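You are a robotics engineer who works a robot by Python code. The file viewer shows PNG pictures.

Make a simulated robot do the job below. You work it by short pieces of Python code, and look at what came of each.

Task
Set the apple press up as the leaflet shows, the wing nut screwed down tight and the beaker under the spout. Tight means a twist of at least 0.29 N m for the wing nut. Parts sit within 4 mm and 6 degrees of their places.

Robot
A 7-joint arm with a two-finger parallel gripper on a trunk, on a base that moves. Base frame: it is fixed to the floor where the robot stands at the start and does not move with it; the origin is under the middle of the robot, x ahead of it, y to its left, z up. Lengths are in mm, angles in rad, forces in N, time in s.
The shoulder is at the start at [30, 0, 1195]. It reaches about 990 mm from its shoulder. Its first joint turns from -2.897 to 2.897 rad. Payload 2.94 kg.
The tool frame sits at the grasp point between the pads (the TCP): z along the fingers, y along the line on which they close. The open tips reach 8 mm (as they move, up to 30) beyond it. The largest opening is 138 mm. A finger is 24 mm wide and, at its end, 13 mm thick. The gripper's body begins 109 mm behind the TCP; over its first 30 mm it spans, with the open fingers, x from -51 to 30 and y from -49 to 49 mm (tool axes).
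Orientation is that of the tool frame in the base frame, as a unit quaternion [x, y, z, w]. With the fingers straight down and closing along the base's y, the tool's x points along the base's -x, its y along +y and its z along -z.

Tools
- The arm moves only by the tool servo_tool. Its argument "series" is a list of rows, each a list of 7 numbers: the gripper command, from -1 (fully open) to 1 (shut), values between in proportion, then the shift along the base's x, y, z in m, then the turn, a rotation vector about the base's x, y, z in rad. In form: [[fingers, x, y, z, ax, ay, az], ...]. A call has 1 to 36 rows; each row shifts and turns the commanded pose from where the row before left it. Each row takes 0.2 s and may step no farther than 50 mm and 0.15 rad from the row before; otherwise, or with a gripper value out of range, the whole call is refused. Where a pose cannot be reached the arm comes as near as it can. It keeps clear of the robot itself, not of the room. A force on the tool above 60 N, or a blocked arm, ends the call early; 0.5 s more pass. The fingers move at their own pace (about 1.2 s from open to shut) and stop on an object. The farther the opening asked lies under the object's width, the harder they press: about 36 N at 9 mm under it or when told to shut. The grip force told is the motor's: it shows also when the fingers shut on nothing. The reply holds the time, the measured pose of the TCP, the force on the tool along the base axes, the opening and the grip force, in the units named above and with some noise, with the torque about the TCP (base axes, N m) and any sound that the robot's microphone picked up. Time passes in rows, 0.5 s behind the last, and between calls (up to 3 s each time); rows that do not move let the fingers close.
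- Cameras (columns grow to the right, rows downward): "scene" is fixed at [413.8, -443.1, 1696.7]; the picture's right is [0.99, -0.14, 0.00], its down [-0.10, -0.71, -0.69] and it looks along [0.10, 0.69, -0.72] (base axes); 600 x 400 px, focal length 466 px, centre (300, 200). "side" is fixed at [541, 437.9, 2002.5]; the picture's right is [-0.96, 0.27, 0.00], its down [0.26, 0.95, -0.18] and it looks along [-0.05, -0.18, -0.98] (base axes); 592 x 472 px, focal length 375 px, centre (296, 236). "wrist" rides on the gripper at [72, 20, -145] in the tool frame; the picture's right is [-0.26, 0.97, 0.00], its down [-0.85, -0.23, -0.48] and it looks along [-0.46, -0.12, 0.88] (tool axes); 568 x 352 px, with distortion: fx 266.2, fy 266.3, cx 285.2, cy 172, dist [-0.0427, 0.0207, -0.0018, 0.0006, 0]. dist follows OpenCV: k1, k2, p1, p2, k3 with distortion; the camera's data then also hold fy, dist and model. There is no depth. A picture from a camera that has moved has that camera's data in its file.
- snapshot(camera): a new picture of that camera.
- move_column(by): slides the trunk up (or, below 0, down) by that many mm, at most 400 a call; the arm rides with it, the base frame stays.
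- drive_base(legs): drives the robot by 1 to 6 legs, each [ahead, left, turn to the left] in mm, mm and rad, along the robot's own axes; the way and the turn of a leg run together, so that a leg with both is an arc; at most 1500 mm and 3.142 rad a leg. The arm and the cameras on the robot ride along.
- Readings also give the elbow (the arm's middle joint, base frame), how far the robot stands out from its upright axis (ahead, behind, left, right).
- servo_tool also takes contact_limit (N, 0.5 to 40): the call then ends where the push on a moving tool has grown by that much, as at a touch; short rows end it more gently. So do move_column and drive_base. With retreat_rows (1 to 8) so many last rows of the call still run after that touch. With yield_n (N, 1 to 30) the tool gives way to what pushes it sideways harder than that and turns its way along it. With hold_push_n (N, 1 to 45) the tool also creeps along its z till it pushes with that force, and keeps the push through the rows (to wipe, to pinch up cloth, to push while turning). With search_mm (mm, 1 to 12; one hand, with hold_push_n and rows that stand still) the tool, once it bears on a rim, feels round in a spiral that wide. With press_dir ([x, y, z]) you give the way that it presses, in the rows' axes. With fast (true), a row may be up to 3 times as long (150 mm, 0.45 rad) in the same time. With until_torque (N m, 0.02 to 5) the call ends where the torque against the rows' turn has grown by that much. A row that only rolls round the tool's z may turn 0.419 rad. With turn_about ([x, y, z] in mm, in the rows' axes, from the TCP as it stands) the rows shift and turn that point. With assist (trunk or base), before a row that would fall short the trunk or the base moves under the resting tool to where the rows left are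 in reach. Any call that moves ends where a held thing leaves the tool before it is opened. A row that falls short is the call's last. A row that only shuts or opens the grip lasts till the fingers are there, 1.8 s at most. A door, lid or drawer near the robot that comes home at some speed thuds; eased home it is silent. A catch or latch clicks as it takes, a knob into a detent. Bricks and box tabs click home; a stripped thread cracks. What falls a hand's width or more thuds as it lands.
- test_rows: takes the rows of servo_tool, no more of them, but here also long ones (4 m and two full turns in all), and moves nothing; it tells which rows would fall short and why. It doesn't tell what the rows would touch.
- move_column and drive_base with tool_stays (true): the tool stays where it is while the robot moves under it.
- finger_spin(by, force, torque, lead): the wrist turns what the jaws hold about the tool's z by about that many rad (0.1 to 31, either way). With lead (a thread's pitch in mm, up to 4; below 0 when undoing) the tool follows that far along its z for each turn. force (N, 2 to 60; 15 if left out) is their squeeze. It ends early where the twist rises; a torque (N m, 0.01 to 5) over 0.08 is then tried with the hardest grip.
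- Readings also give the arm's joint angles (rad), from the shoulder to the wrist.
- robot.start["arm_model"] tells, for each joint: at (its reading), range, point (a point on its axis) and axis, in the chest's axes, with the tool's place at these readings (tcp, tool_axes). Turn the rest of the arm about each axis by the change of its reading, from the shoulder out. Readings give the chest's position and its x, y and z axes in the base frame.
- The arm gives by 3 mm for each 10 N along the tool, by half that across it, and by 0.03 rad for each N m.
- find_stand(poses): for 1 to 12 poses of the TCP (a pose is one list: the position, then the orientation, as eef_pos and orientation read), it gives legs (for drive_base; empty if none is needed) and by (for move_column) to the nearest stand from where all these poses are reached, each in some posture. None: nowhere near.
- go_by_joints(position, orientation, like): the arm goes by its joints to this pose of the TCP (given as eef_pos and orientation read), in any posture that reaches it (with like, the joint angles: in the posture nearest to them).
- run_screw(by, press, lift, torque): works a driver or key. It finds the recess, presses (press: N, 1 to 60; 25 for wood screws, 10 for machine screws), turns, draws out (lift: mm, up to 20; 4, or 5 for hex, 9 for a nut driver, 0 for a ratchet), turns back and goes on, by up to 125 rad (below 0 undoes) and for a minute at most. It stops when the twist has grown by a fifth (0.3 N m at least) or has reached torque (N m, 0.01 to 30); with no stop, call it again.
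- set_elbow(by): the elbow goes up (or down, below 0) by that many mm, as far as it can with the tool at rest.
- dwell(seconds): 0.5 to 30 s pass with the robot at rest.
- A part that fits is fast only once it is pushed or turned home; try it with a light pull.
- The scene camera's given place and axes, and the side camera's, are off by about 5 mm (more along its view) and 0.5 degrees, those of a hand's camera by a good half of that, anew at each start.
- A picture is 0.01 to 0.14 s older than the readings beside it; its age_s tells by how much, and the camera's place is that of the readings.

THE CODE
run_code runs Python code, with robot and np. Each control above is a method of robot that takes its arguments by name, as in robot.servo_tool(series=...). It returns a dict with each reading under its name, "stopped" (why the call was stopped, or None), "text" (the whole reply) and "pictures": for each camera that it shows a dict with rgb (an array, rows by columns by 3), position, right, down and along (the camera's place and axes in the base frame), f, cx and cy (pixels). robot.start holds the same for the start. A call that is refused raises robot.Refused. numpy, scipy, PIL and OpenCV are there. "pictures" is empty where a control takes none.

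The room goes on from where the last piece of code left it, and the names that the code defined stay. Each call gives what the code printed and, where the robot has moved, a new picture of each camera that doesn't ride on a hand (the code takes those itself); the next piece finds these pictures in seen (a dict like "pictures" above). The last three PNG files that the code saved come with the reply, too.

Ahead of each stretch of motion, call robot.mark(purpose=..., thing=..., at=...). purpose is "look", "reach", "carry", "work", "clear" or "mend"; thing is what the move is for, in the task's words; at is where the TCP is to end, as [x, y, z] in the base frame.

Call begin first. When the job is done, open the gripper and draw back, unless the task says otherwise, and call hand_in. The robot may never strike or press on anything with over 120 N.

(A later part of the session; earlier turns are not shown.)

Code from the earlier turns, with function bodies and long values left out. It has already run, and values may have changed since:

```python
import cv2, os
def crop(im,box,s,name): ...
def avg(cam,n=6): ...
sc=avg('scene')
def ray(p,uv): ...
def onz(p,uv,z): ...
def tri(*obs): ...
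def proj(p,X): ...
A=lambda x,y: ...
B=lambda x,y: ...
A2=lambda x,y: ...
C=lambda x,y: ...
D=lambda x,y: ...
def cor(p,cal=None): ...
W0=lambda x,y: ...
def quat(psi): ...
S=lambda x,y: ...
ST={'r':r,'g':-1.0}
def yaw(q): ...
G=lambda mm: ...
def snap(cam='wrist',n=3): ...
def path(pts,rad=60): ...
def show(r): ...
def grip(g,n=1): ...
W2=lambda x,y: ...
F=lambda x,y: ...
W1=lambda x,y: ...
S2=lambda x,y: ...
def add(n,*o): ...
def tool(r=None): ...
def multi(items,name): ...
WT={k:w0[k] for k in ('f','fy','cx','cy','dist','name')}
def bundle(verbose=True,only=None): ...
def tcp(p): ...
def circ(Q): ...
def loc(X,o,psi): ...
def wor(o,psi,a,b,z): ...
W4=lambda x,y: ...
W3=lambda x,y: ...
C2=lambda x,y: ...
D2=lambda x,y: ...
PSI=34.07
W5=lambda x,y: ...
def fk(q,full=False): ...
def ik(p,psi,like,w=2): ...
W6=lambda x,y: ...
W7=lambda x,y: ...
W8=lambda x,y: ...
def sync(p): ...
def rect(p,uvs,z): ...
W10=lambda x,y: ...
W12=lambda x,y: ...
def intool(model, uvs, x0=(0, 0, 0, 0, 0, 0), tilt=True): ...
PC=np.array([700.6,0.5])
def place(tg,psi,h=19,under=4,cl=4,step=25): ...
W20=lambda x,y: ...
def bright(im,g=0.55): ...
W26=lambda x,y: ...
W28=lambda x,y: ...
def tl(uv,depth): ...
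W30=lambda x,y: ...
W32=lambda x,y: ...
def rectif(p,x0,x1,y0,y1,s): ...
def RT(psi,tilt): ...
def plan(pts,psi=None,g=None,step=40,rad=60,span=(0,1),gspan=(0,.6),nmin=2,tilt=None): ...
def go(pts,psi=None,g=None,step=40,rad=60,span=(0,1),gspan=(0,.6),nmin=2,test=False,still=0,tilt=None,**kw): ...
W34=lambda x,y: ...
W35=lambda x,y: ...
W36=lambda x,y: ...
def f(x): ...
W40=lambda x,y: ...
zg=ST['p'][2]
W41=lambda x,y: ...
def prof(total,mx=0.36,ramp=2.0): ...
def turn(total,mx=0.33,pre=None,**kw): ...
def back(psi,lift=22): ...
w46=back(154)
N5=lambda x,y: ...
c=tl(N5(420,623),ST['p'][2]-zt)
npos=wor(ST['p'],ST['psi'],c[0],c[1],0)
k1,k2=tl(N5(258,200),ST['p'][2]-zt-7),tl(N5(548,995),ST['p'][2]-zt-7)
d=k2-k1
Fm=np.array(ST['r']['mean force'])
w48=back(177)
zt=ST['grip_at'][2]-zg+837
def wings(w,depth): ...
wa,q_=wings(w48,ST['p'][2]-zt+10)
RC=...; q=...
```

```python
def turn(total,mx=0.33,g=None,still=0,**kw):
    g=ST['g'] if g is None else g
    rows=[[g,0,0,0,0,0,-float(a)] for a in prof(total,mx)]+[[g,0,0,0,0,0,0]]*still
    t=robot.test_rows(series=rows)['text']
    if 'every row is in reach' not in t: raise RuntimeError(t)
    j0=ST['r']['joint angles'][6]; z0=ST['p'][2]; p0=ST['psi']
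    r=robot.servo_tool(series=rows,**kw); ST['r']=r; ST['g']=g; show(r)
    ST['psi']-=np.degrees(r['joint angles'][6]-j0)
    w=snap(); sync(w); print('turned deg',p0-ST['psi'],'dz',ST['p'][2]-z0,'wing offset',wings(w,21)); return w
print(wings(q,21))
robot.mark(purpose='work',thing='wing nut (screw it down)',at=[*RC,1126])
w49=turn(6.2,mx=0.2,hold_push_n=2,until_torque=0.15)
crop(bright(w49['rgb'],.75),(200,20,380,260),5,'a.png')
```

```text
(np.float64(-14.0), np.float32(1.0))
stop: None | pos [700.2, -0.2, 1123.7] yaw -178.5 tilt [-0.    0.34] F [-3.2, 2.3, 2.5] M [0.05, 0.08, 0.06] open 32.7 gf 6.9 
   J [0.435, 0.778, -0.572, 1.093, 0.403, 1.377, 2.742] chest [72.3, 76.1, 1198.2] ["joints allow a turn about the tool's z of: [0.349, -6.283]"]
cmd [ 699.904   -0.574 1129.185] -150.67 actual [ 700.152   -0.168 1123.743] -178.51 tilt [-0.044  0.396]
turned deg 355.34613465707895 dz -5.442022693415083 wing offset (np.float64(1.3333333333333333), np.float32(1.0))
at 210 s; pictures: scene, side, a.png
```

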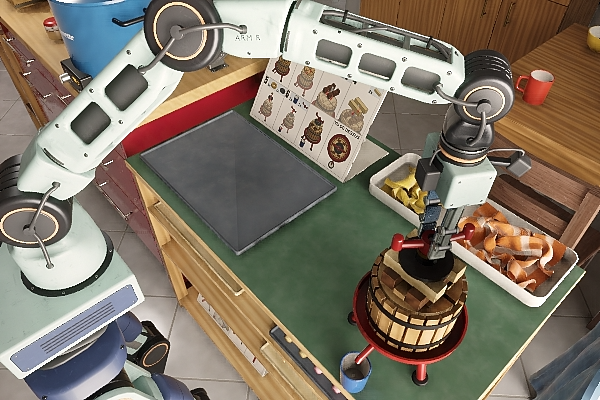

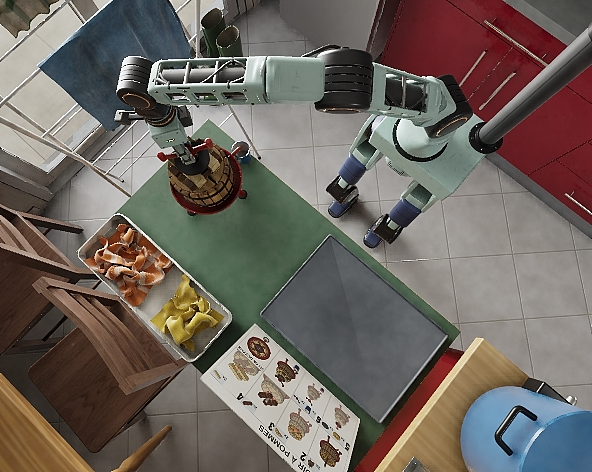

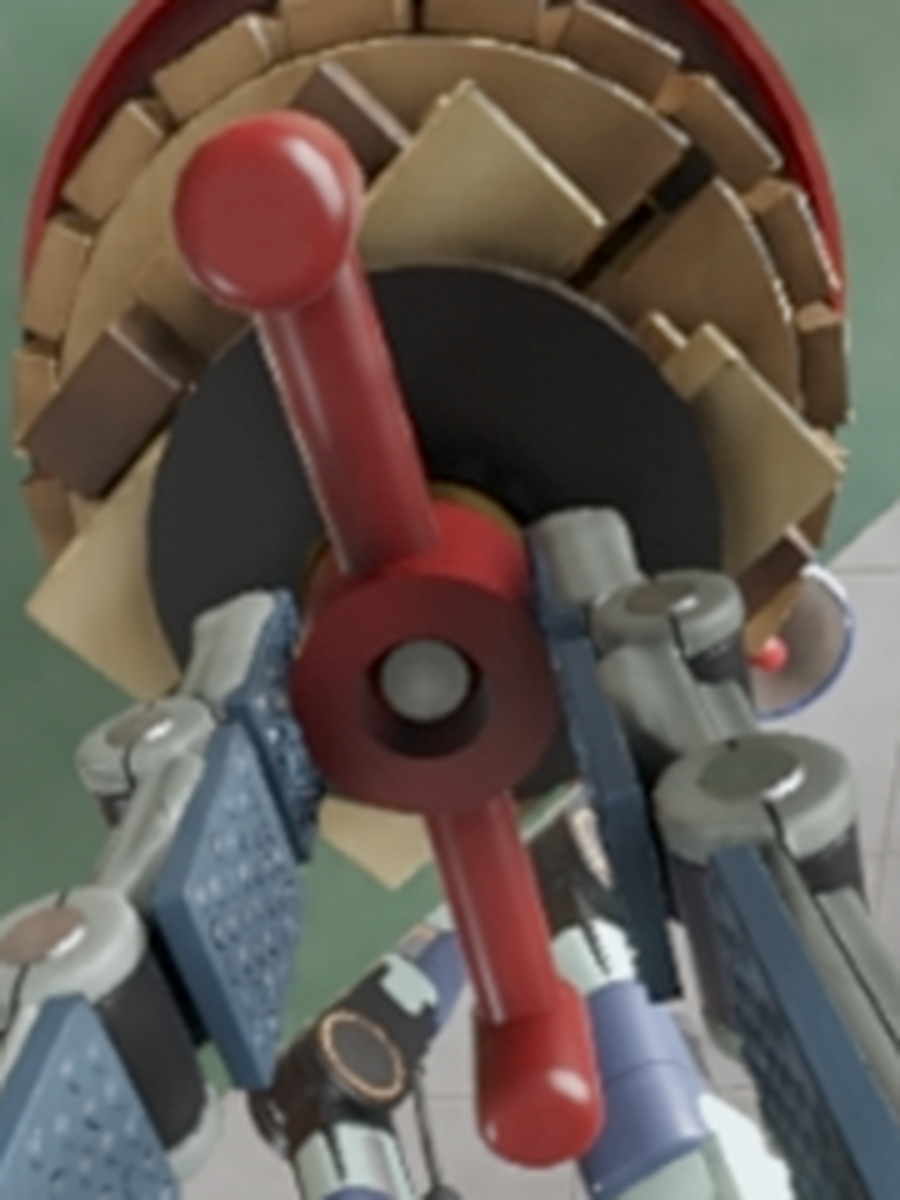

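```python
robot.mark(purpose='work',thing='wing nut (tighten it)',at=list(ST['p']))
grip(1)
w50=turn(0.27,mx=0.035,until_torque=0.36)
crop(bright(w50['rgb'],.75),(200,20,380,260),5,'a.png')
```

```text
stop: None | pos [700.3, -0.1, 1123.7] yaw -178.5 tilt [-0.23  0.11] F [-1.9, 2.1, 1.7] M [-0.12, 0.01, 0.03] open 32.7 gf 34.9 
   J [0.433, 0.782, -0.576, 1.087, 0.401, 1.381, 2.747] chest [71.7, 76.7, 1196.9] ['mean force: [-2.7, 2.2, 1.69]', "joints allow a turn about the tool's z of: [0.349, -6.283]"]
stop: None | pos [700.2, -0.1, 1123.5] yaw 166.3 tilt [0.01 0.11] F [-3.7, 3.4, 0.3] M [-0.03, 0.04, 0.02] open 32.7 gf 34.5 
   J [0.408, 0.791, -0.627, 1.094, 0.44, 1.384, 2.99] chest [71.8, 76.7, 1196.9] ["joints allow a turn about the tool's z of: [0.0, -6.283]"]
cmd [ 700.152   -0.168 1123.743] -192.43 actual [ 700.123   -0.14  1123.942] 166.25 tilt [-0.087  0.141]
turned deg 15.236095956752479 dz 0.19959132989811224 wing offset (np.float64(1.0), np.float32(1.0))
at 213 s; pictures: scene, side, a.png
```

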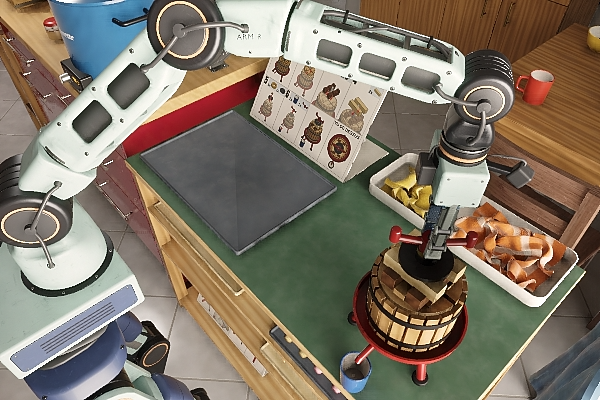

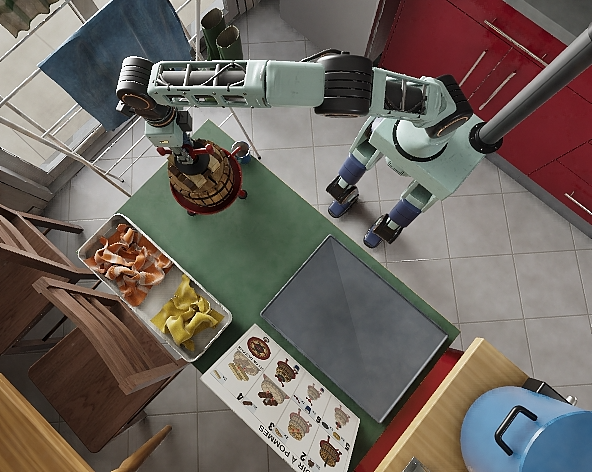

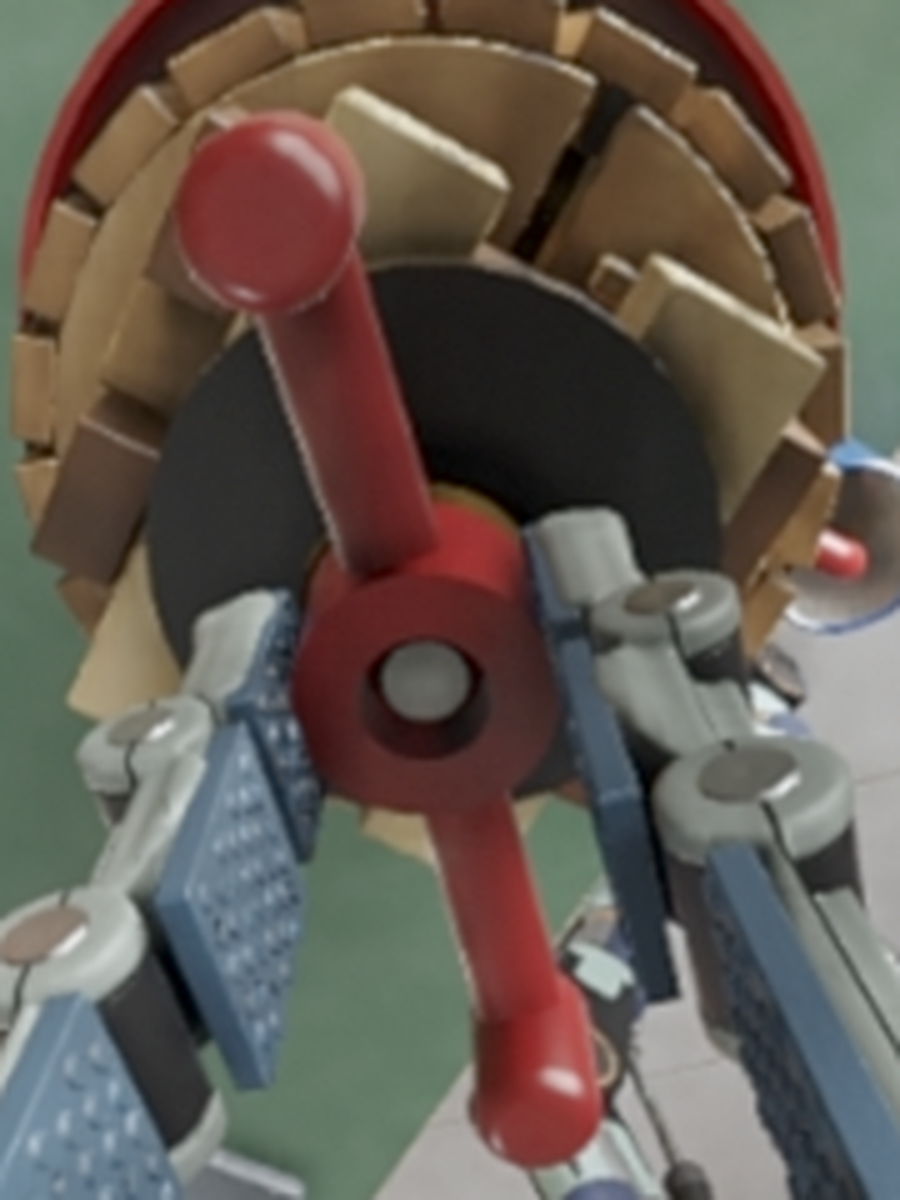

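```python
robot.mark(purpose='reach',thing='wing nut (new grip for tightening)',at=list(ST['p']))
w51=back(0,lift=24)
wa,q_=wings(w51,44); print('wing offset',wa,q_)
crop(bright(w51['rgb'],.75),(200,20,380,260),5,'b.png')
s=snap('scene'); crop(bright(s['rgb'],.75),(385,210,485,300),11,'c.png')
if abs(wa)<25 and q_>.6:
    RC=np.array([700.3,0.1])
    go([[*RC,1125]],step=9)
    grip(1,n=2); w52=snap(); sync(w52)
```

```text
stop: None | pos [700.9, -0.4, 1146.6] yaw 0.2 tilt [-0.23 -0.12] F [-0.2, -0.2, 0.1] M [0.0, 0.0, -0.03] open 50.0 gf 0.1 
   J [0.728, 0.71, -0.003, 1.04, 0.0, 1.393, -0.159] chest [71.7, 75.3, 1198.1] ["joints allow a turn about the tool's z of: [3.491, -3.142]"]
cmd [ 700.123   -0.14  1123.942] 0 actual [ 700.836   -0.314 1146.693] 0.25 tilt [-0.126 -0.129]
wing offset -14.0 0.9047619
stop: None | pos [699.5, 1.2, 1126.0] yaw 0.1 tilt [-0.23 -0.11] F [-0.8, -0.1, -0.6] M [-0.03, 0.0, -0.01] open 50.0 gf 0.1 
   J [0.724, 0.712, -0.005, 1.098, 0.002, 1.332, -0.154] chest [71.6, 75.3, 1198.1] ["joints allow a turn about the tool's z of: [3.491, -3.142]"]
stop: None | pos [699.7, 0.8, 1125.7] yaw 0.1 tilt [-0.23 -0.11] F [-0.4, -1.0, 0.3] M [-0.1, -0.01, -0.01] open 33.9 gf 36.0 
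   J [0.724, 0.714, -0.005, 1.096, 0.0, 1.333, -0.154] chest [71.6, 75.2, 1198.1] ['mean force: [-0.41, -0.32, -0.18]', "joints allow a turn about the tool's z of: [3.491, -3.142]"]
cmd [ 700.3    0.1 1125. ] 0.25 actual [ 699.921    0.883 1125.193] 0.13 tilt [-0.122 -0.101]
at 219 s; pictures: scene, side, b.png, c.png
```

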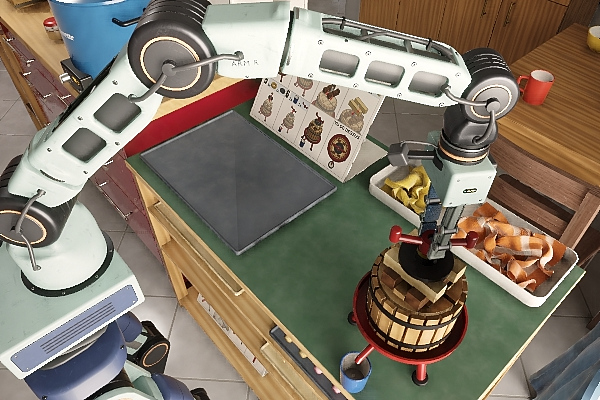

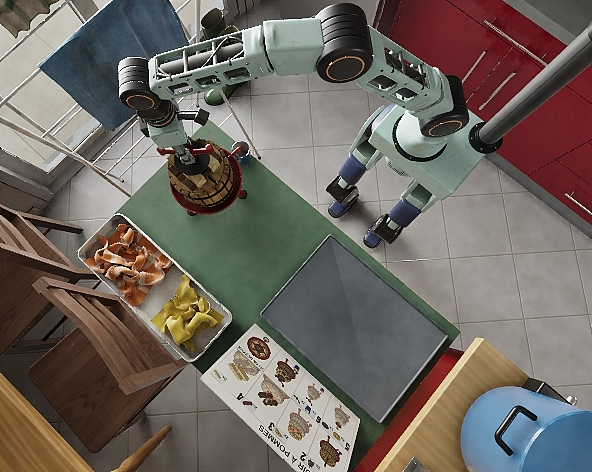

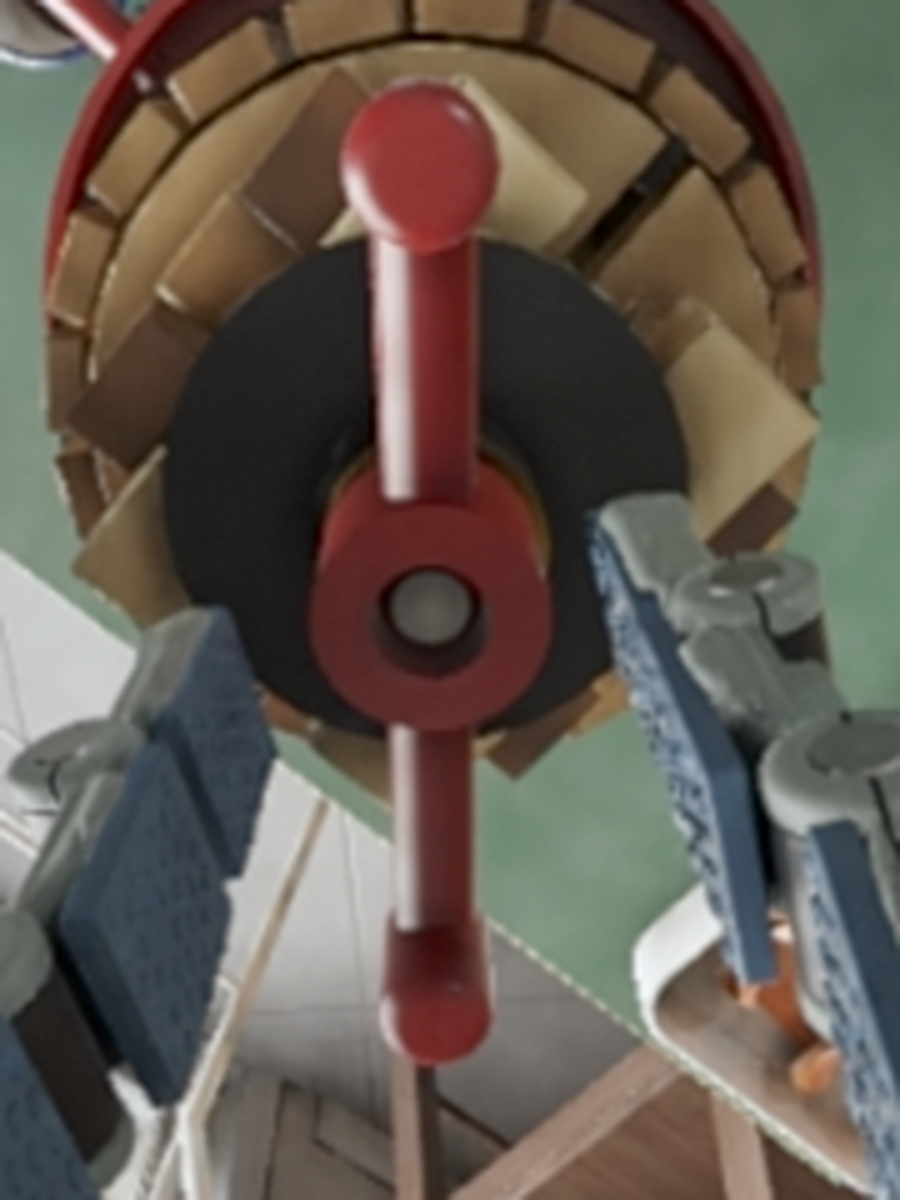

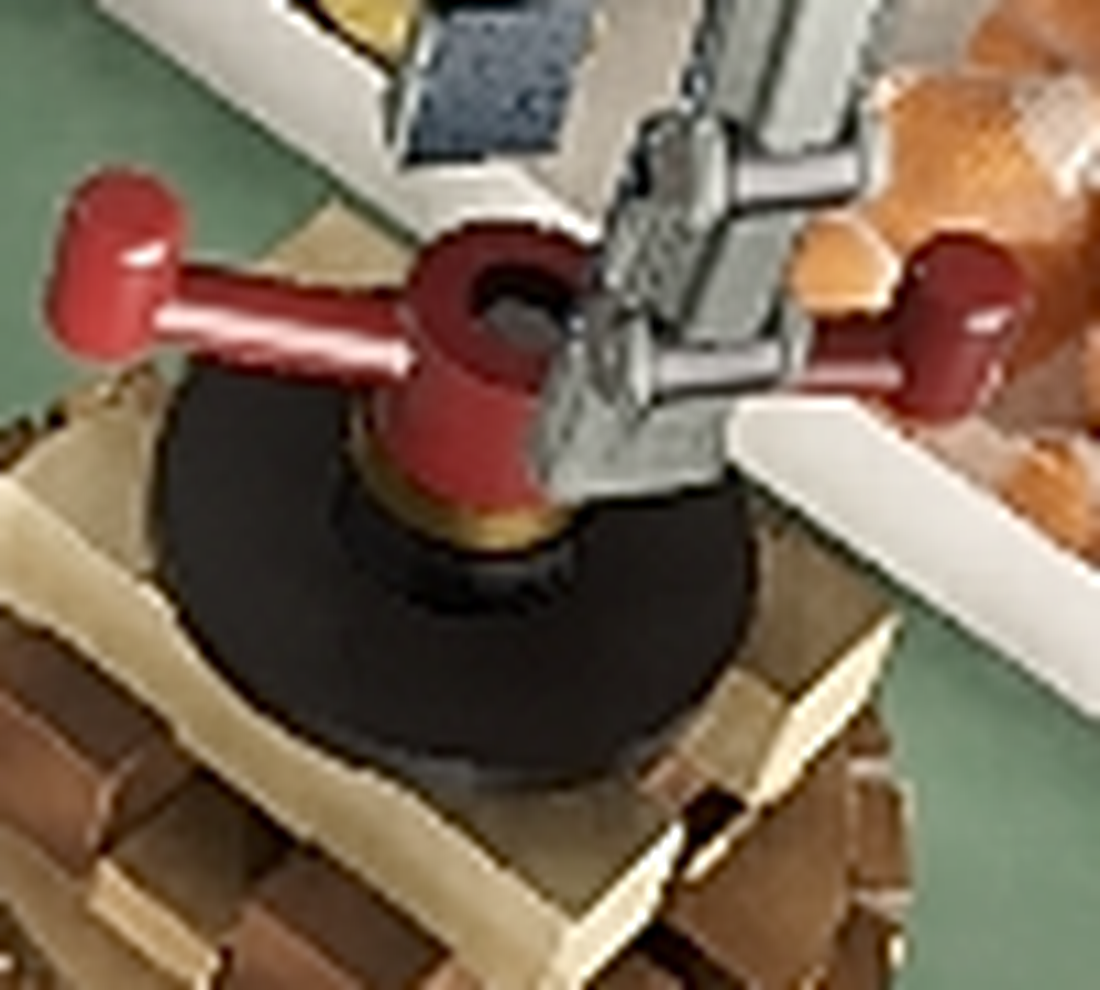

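```python
robot.mark(purpose='work',thing='wing nut (tighten it)',at=list(ST['p']))
w53=turn(1.5,mx=0.046,hold_push_n=2,until_torque=0.25)
crop(bright(w53['rgb'],.75),(200,20,380,260),5,'a.png')
```

```text
stop: stopped in row 19: the torque grew by the amount asked; the commanded pose is now the measured one | pos [700.0, -1.0, 1124.5] yaw -41.9 tilt [0. 0.] F [0.3, 0.4, 0.2] M [0.0, 0.0, -0.23] open 32.1 gf 35.7 
   J [0.644, 0.717, -0.157, 1.1, 0.106, 1.332, 0.522] chest [71.7, 75.3, 1198.1] ["joints allow a turn about the tool's z of: [2.793, -3.84]", 'stopped in row 19: the torque grew by the amount asked; the commanded pose is now the measured one']
cmd [ 699.921    0.883 1125.193] -38.61 actual [ 700.045   -0.54  1124.309] -41.99 tilt [-0.087  0.021]
turned deg 42.11524481060681 dz -0.884512190987607 wing offset (np.float64(0.5), np.float32(1.0))
at 224 s; pictures: scene, side, a.png
```

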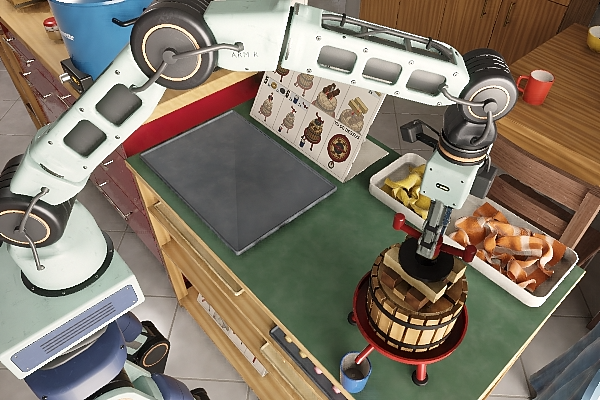

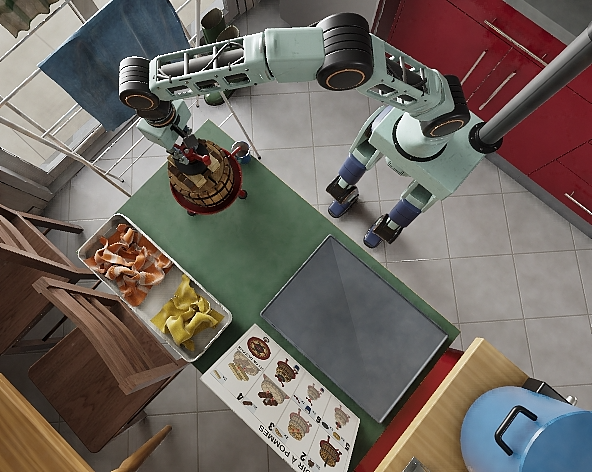

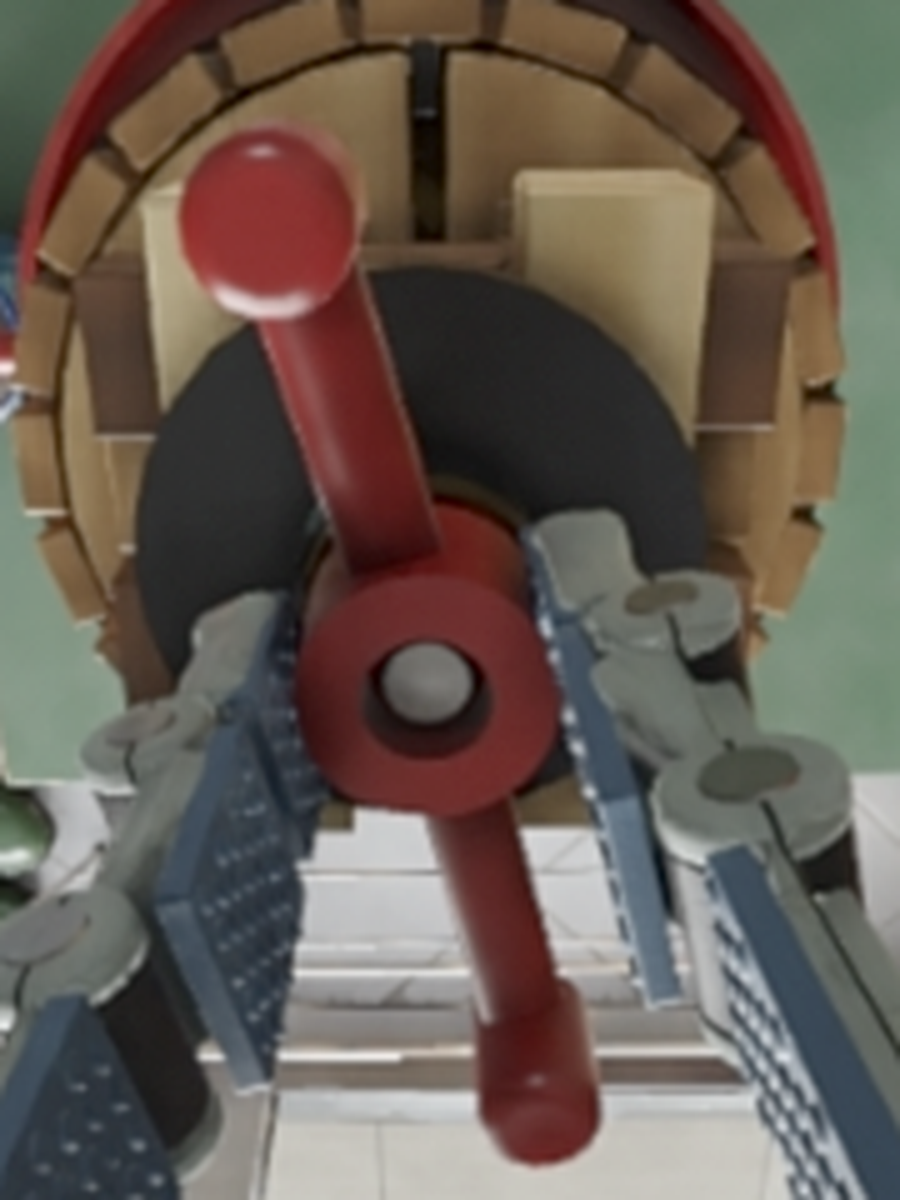

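```python
for i in range(8):
    r=robot.servo_tool(series=[[1,0,0,0,0,0,-0.012]]*2); ST['r']=r
    w=snap(n=1); print(r['stopped'],'yaw %.1f'%yaw(r['orientation']),'M',r['moment'],'F',r['force'],r['opening'],wings(w,21)[0],[l for l in r['text'].split('\n') if 'sound' in l or 'hear' in l])
    if r['moment'][2]>=0.36 or r['stopped']: break
sync(w); crop(bright(w['rgb'],.75),(200,20,380,260),5,'a.png')
```

```text
None yaw -42.3 M [-0.03, -0.02, 0.29] F [-0.3, -0.3, -0.3] 32.1 0.5 []
None yaw -43.4 M [0.01, 0.0, 0.34] F [0.2, 0.3, 0.8] 32.1 0.5 []
None yaw -44.8 M [0.03, 0.01, 0.38] F [-0.9, -0.4, -0.2] 32.1 0.5 []
cmd [ 700.045   -0.54  1124.309] -41.99 actual [ 699.815   -0.132 1124.027] -44.83 tilt [-0.079  0.082]
at 226 s; pictures: scene, side, a.png
```

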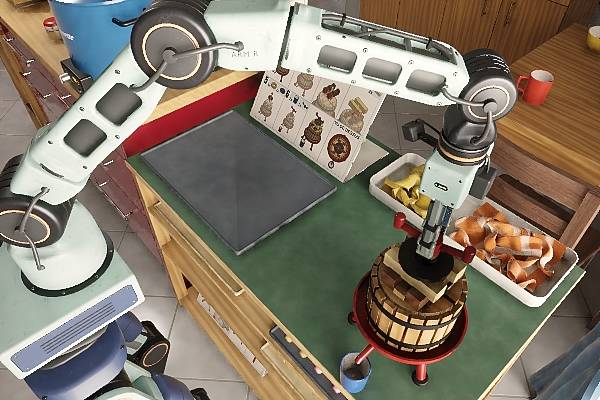

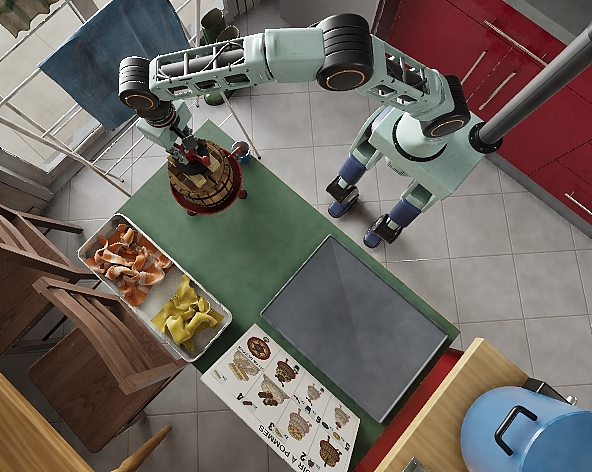

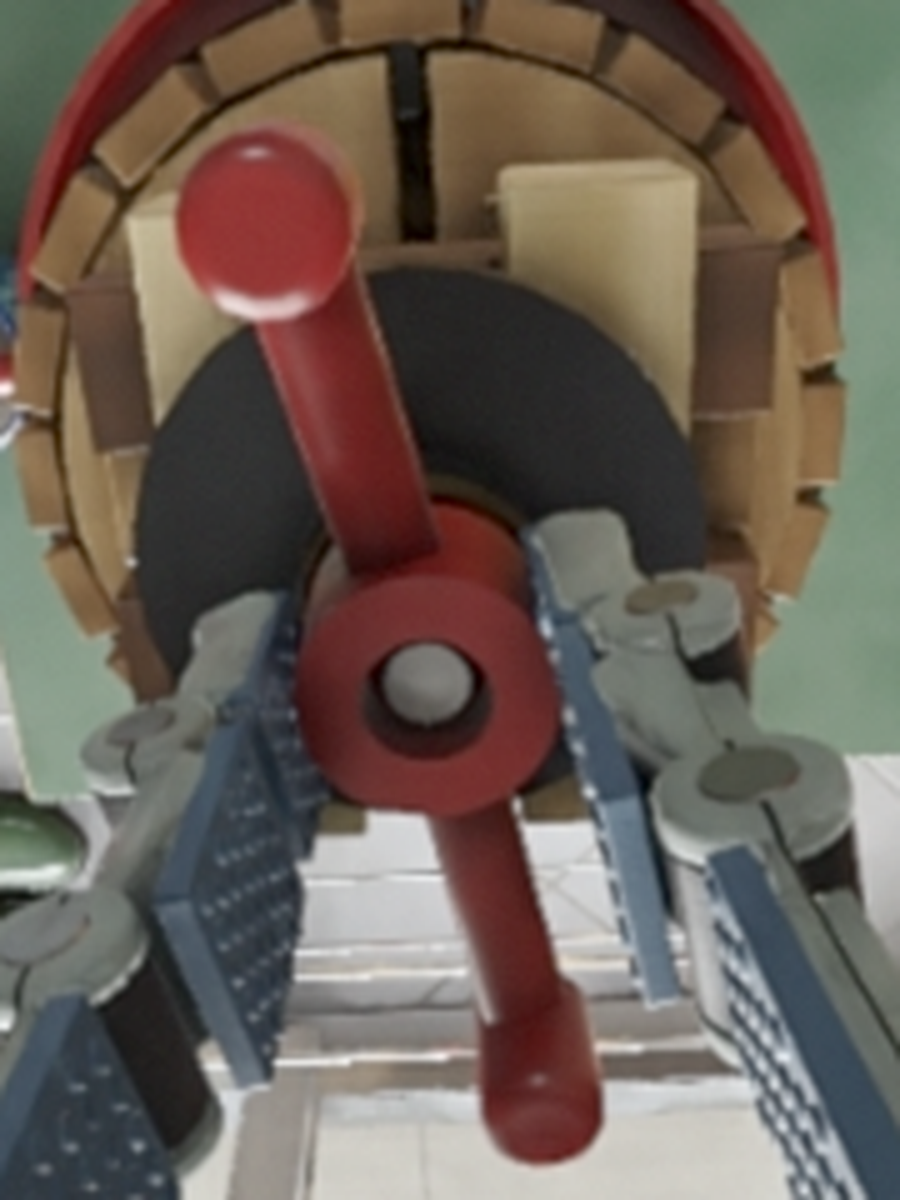

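```python
r=robot.servo_tool(series=[[1,0,0,0,0,0,-0.015]]*2+[[1,0,0,0,0,0,0]]*2); ST['r']=r; print(r['text'])
w54=snap(); sync(w54); print(wings(w54,21))
```

```text
time: 227.1
eef_pos: [700.1, -1.0, 1124.5]
orientation: [0.395, 0.918, -0.001, -0.001]
force: [0.9, 0.1, -0.6]
mean force: [0.43, 0.42, 0.35]
moment: [0.03, -0.01, 0.41]
opening: 32.1
gripper_force: 37.0
joint angles: [0.635, 0.717, -0.173, 1.1, 0.117, 1.333, 0.597]
elbow: [360.5, 67.2, 1445.3]
joints allow a turn about the tool's z of: [2.618, -4.014]
trunk travel left (down, up): [-417.0, 37.0]
robot x, y, heading: [72.7, 75.4, 0.573]
stands out: [537.0, 283.0, 283.0, 459.0]
chest position: [71.7, 75.3, 1198.1]
chest axes: [[0.8379, 0.5458, 0.0], [-0.5458, 0.8379, 0.0], [0.0, 0.0, 1.0]]
cmd [ 699.815   -0.132 1124.027] -44.83 actual [ 699.965   -0.608 1124.246] -46.57 tilt [-0.149  0.091]
(np.float64(1.0), np.float32(1.0))
at 227 s; pictures: scene, side
```

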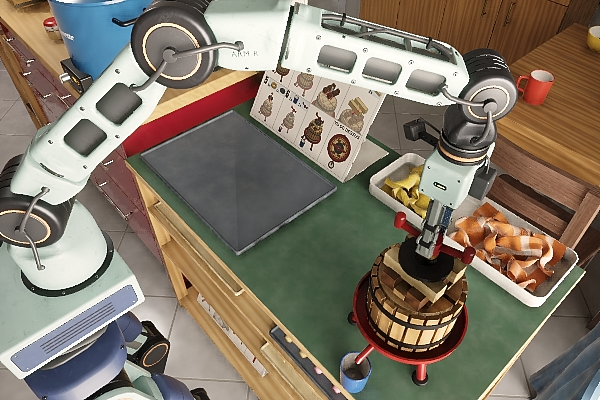

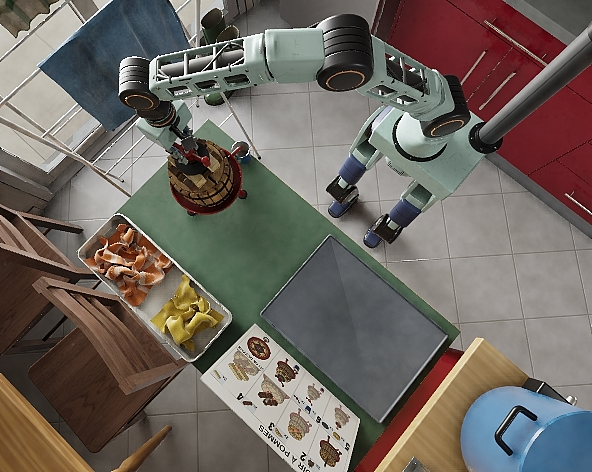

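```python
r=robot.servo_tool(series=[[1,0,0,0,0,0,-0.0135]]*7,until_torque=0.19); ST['r']=r; show(r)
w55=snap(); sync(w55); print(wings(w55,21))
```

```text
stop: stopped in row 5: the torque grew by the amount asked; the commanded pose is now the measured one | pos [700.1, -1.0, 1124.5] yaw -49.3 tilt [0. 0.] F [0.6, -0.5, 0.4] M [0.02, 0.0, 0.1] open 32.1 gf 35.8 
   J [0.628, 0.719, -0.183, 1.1, 0.124, 1.333, 0.642] chest [71.7, 75.3, 1198.1] ["joints allow a turn about the tool's z of: [2.618, -4.014]", 'stopped in row 5: the torque grew by the amount asked; the commanded pose is now the measured one']
cmd [ 699.965   -0.608 1124.246] -46.57 actual [ 700.197    0.046 1124.745] -49.38 tilt [ 0.031 -0.058]
(np.float64(2.0), np.float32(0.95238096))
at 229 s; pictures: scene, side
```

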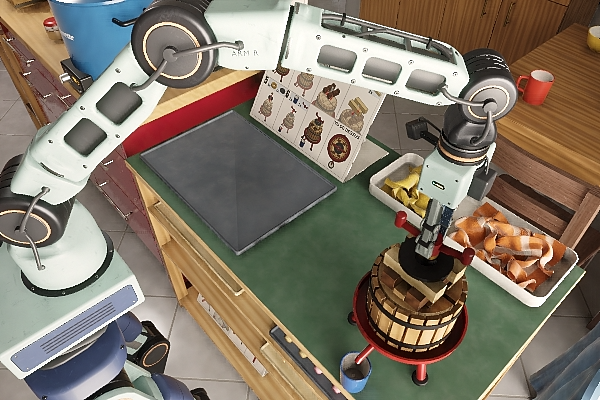

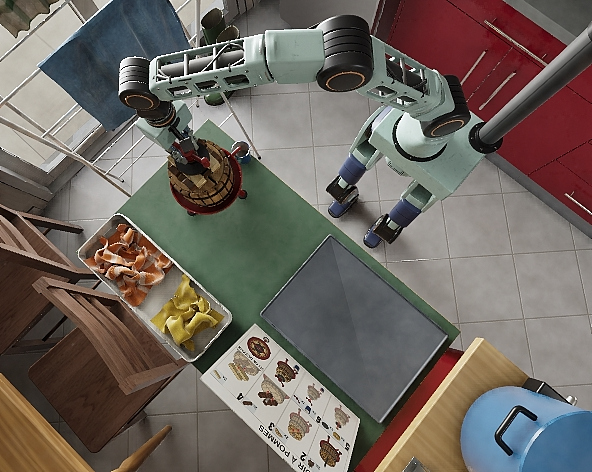

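```python
end=wor(PC,PSI,-110,130,1215)
robot.mark(purpose='clear',thing='wing nut',at=list(end))
grip(G(62))
w56=snap(); print(wings(w56,21))
go([ST['p']+[0,0,65],end],g=-1,gspan=(.3,1),rad=28,step=30)
w57=snap(); sync(w57); crop(w57['rgb'],(0,0,568,352),2.5,'a.png')
s=snap('scene'); d=snap('side')
multi([(s['rgb'],(330,200,490,400),5),(d['rgb'],(155,115,265,225),7)],'b.png')
crop(bright(w56['rgb'],.75),(170,10,400,260),5,'c.png')
```

```text
stop: None | pos [700.1, -1.0, 1124.5] yaw -49.3 tilt [0. 0.] F [-0.6, 0.3, 0.4] M [-0.01, 0.0, 0.0] open 62.1 gf 0.1 
   J [0.628, 0.719, -0.183, 1.1, 0.124, 1.333, 0.642] chest [71.7, 75.3, 1198.1] ['mean force: [-0.33, 0.12, -0.15]', "joints allow a turn about the tool's z of: [2.618, -4.014]"]
(np.float64(2.0), np.float32(1.0))
stop: None | pos [536.4, 47.0, 1214.8] yaw -49.3 tilt [0.15 0.06] F [0.3, 0.0, -0.3] M [-0.01, 0.01, 0.02] open 137.5 gf 0.0 
   J [0.503, 0.171, -0.202, 1.67, 0.037, 1.302, 0.728] chest [71.7, 75.3, 1198.1] ["joints allow a turn about the tool's z of: [2.269, -3.84]"]
cmd [ 536.654   46.563 1215.   ] -49.38 actual [ 536.273   47.062 1214.717] -49.39 tilt [0.063 0.078]
at 232 s; pictures: scene, side, a.png, b.png, c.png
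```

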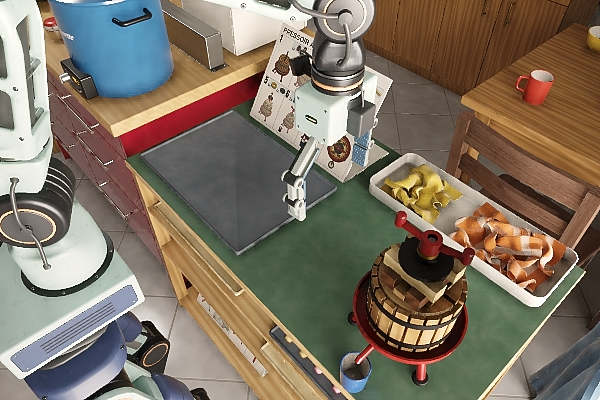

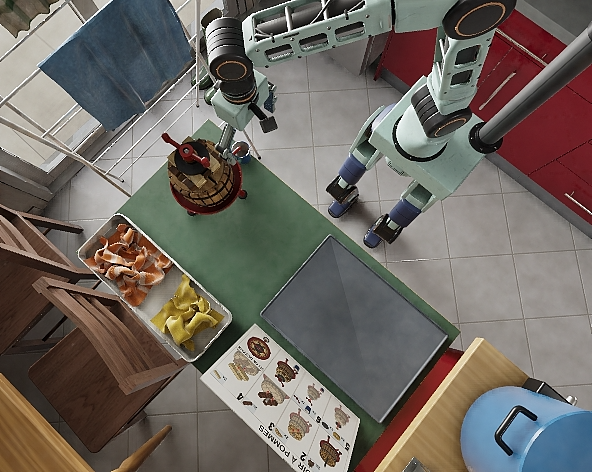

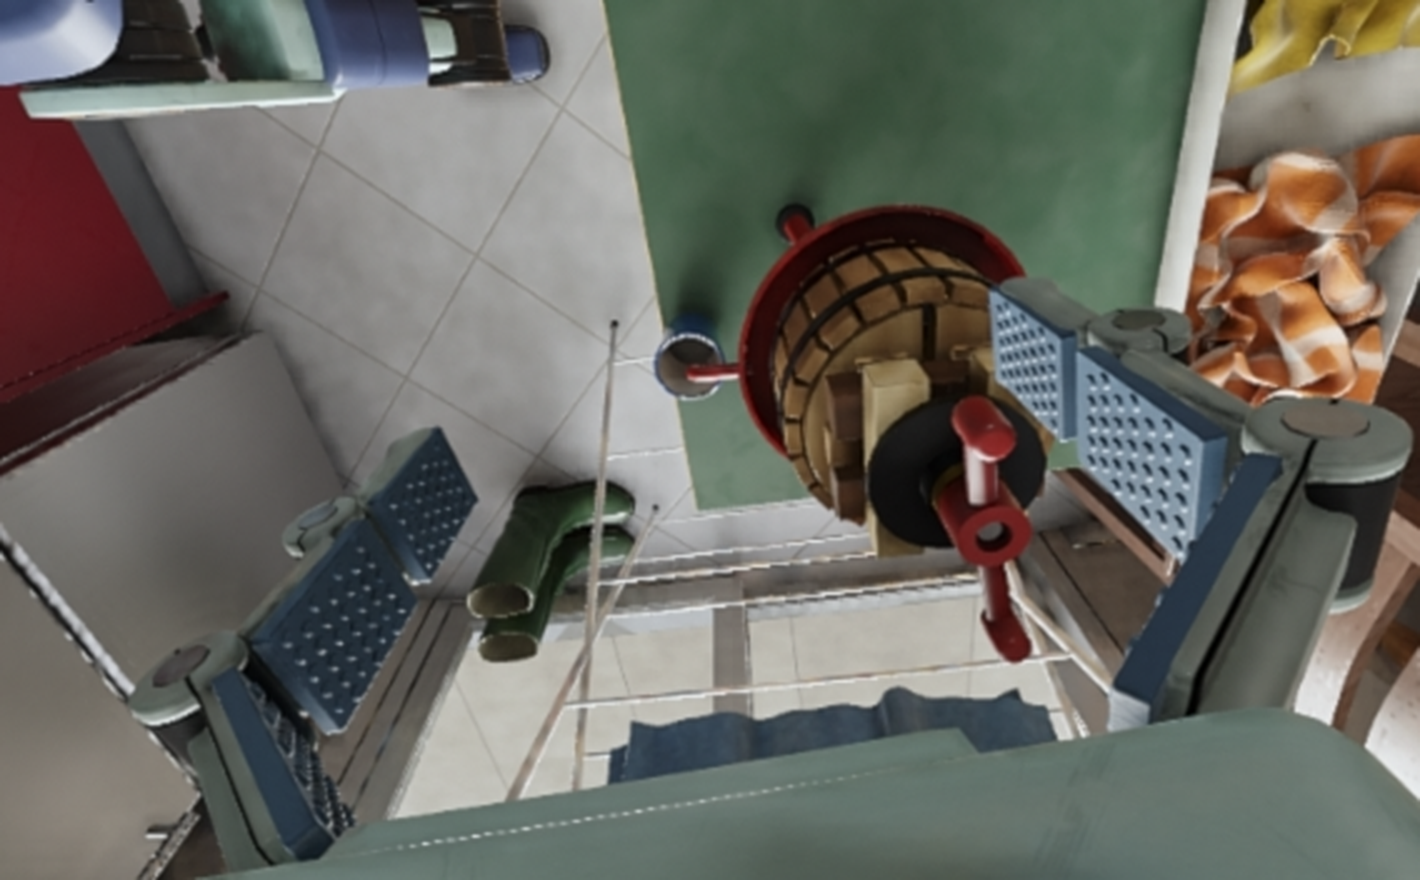

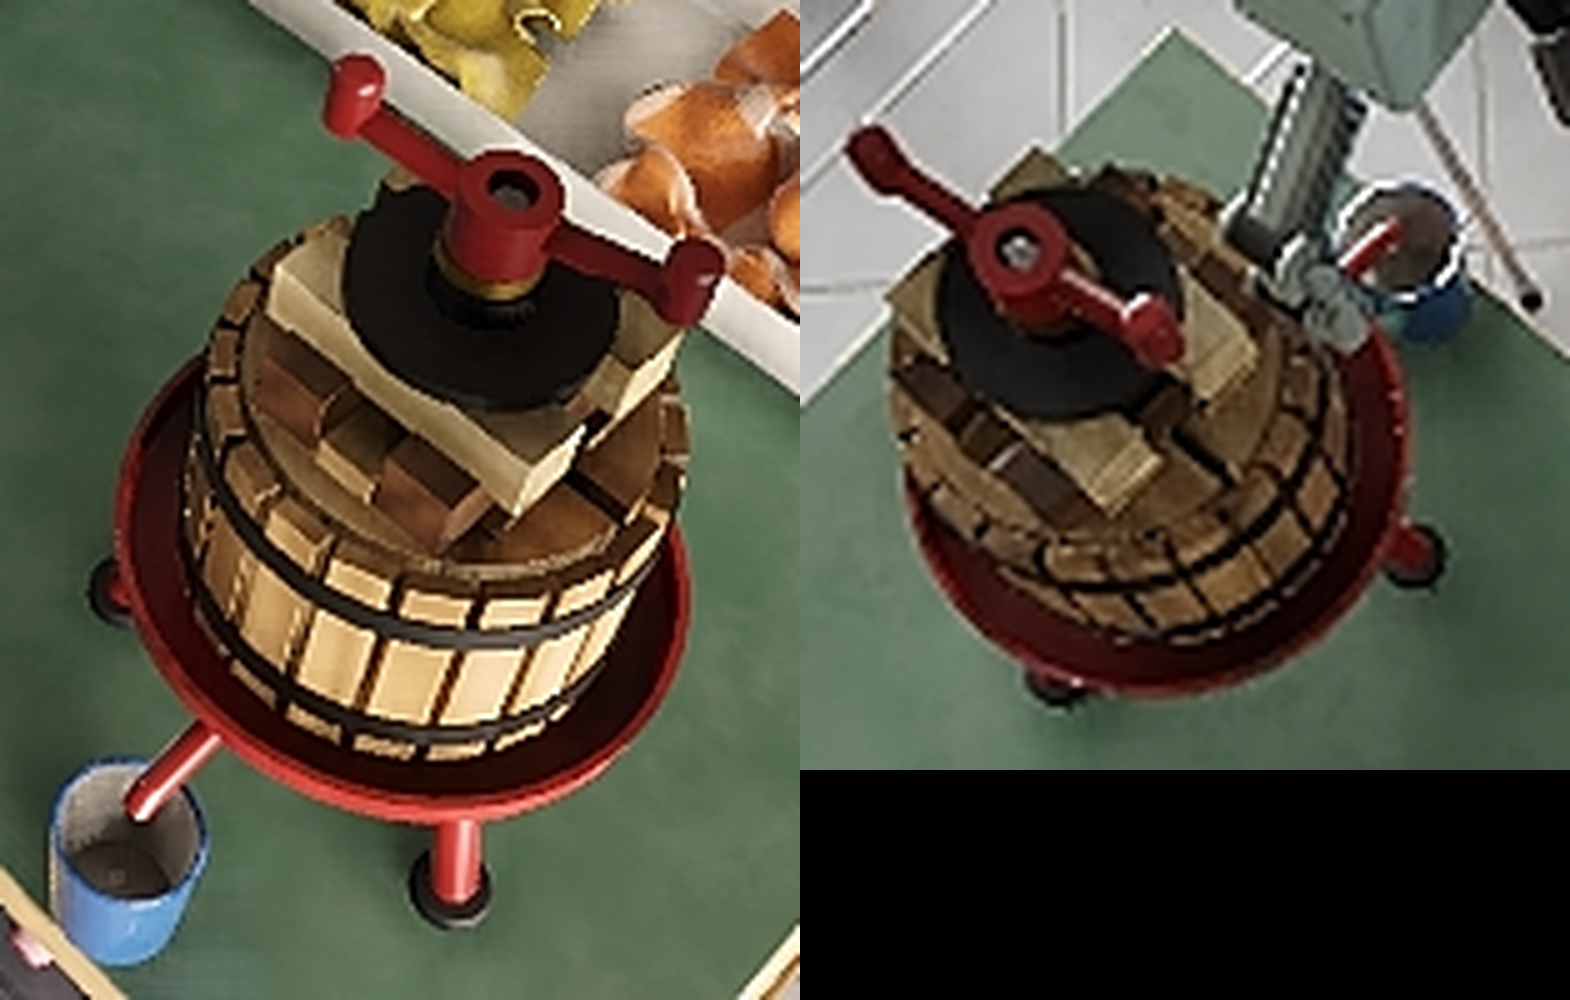

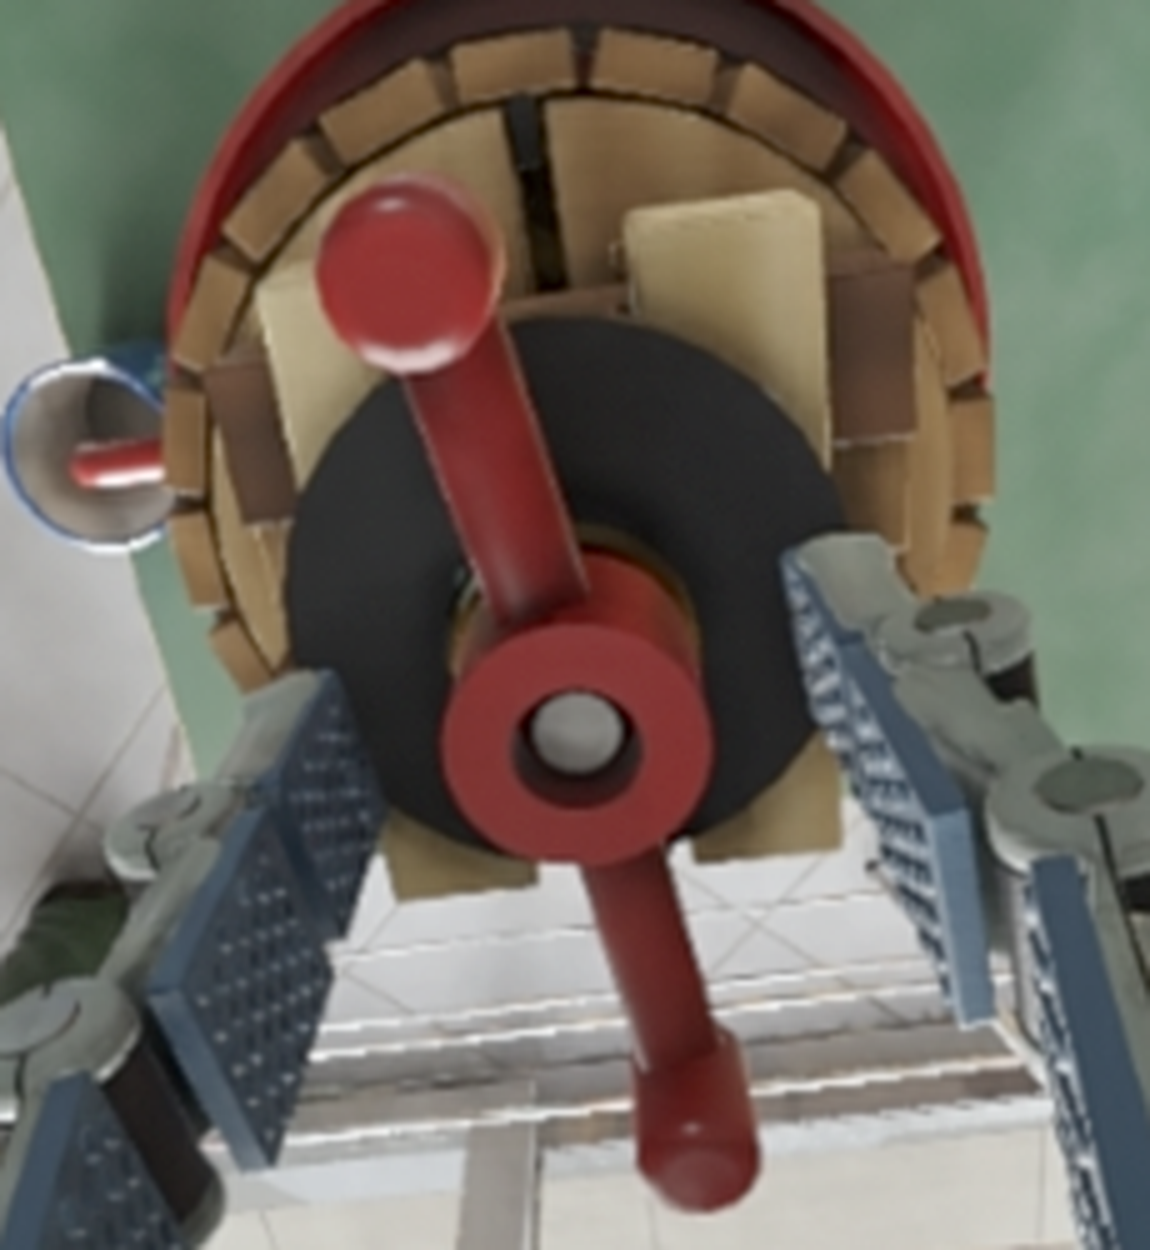

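```python
N=lambda x,y:(170+x/5,10+y/5); wc=cor(w56)
ax=onz(wc,N(576,733),1107.7); print('axis',ax)
L=lambda k,z:loc(onz(wc,N(*k),z),ax,PSI).round(1)
print('light far (14..42, +-55)',[L(k,1054) for k in [(628,228),(822,208),(695,862),(842,848)]])
print('light near',[L(k,1054) for k in [(254,292),(396,900),(537,883)]])
print('dark left (+-60, 14..42)',[L(k,1033) for k in [(205,367),(247,524),(914,265),(916,433)]])
print('boards (+-3.7,73.5)',[L(k,1003.5) for k in [(503,108),(547,102)]])
c,e=circ([onz(wc,N(*k),1062) for k in [(286,610),(300,490),(845,535),(800,765),(720,825),(470,848),(400,808)]]); print('plate',loc(c,ax,PSI),c[2])
c,e=circ([onz(wc,N(*k),862.5) for k in [(7,440),(25,388),(75,362),(130,378),(160,405),(160,535),(115,548),(65,535),(22,490)]]); print('beaker',loc(c,ax,PSI),c[2],'spout',L((82,468),875))
for box in [(345,300,440,392),(255,110,290,150),(130,140,250,260),(480,230,590,310)]:
    g=lambda p:cv2.cvtColor(p['rgb'][box[1]:box[3],box[0]:box[2]],cv2.COLOR_RGB2GRAY).astype(np.float32)
    print(box,np.round(cv2.phaseCorrelate(g(sc),g(s))[0],2))
```

```text
axis [ 700.787    0.122 1107.7  ]
light far (14..42, +-55) [array([16. , 55.4]), array([44.5, 53.9]), array([ 14.1, -54.1]), array([ 41.3, -55.2])]
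light near [array([-41.1,  55. ]), array([-42.7, -54.1]), array([-15.7, -54.3])]
dark left (+-60, 14..42) [array([-57.6,  42.8]), array([-57.7,  15.2]), array([62.2, 41.1]), array([61.6, 13.6])]
boards (+-3.7,73.5) [array([-2.2, 73.8]), array([ 5.7, 73.6])]
plate [-1.177 -0.909] 46.38556040093478
beaker [-147.842   -0.791] 27.696692925806023 spout [-148.5   -0.3]
(345, 300, 440, 392) [ 0.04 -0.07]
(255, 110, 290, 150) [0.02 0.06]
(130, 140, 250, 260) [-0.02 -0.12]
(480, 230, 590, 310) [0. 0.]
at 232 s; pictures: none, as the robot has not moved
```

Request:
hand_in()

```text
Handed in.
```

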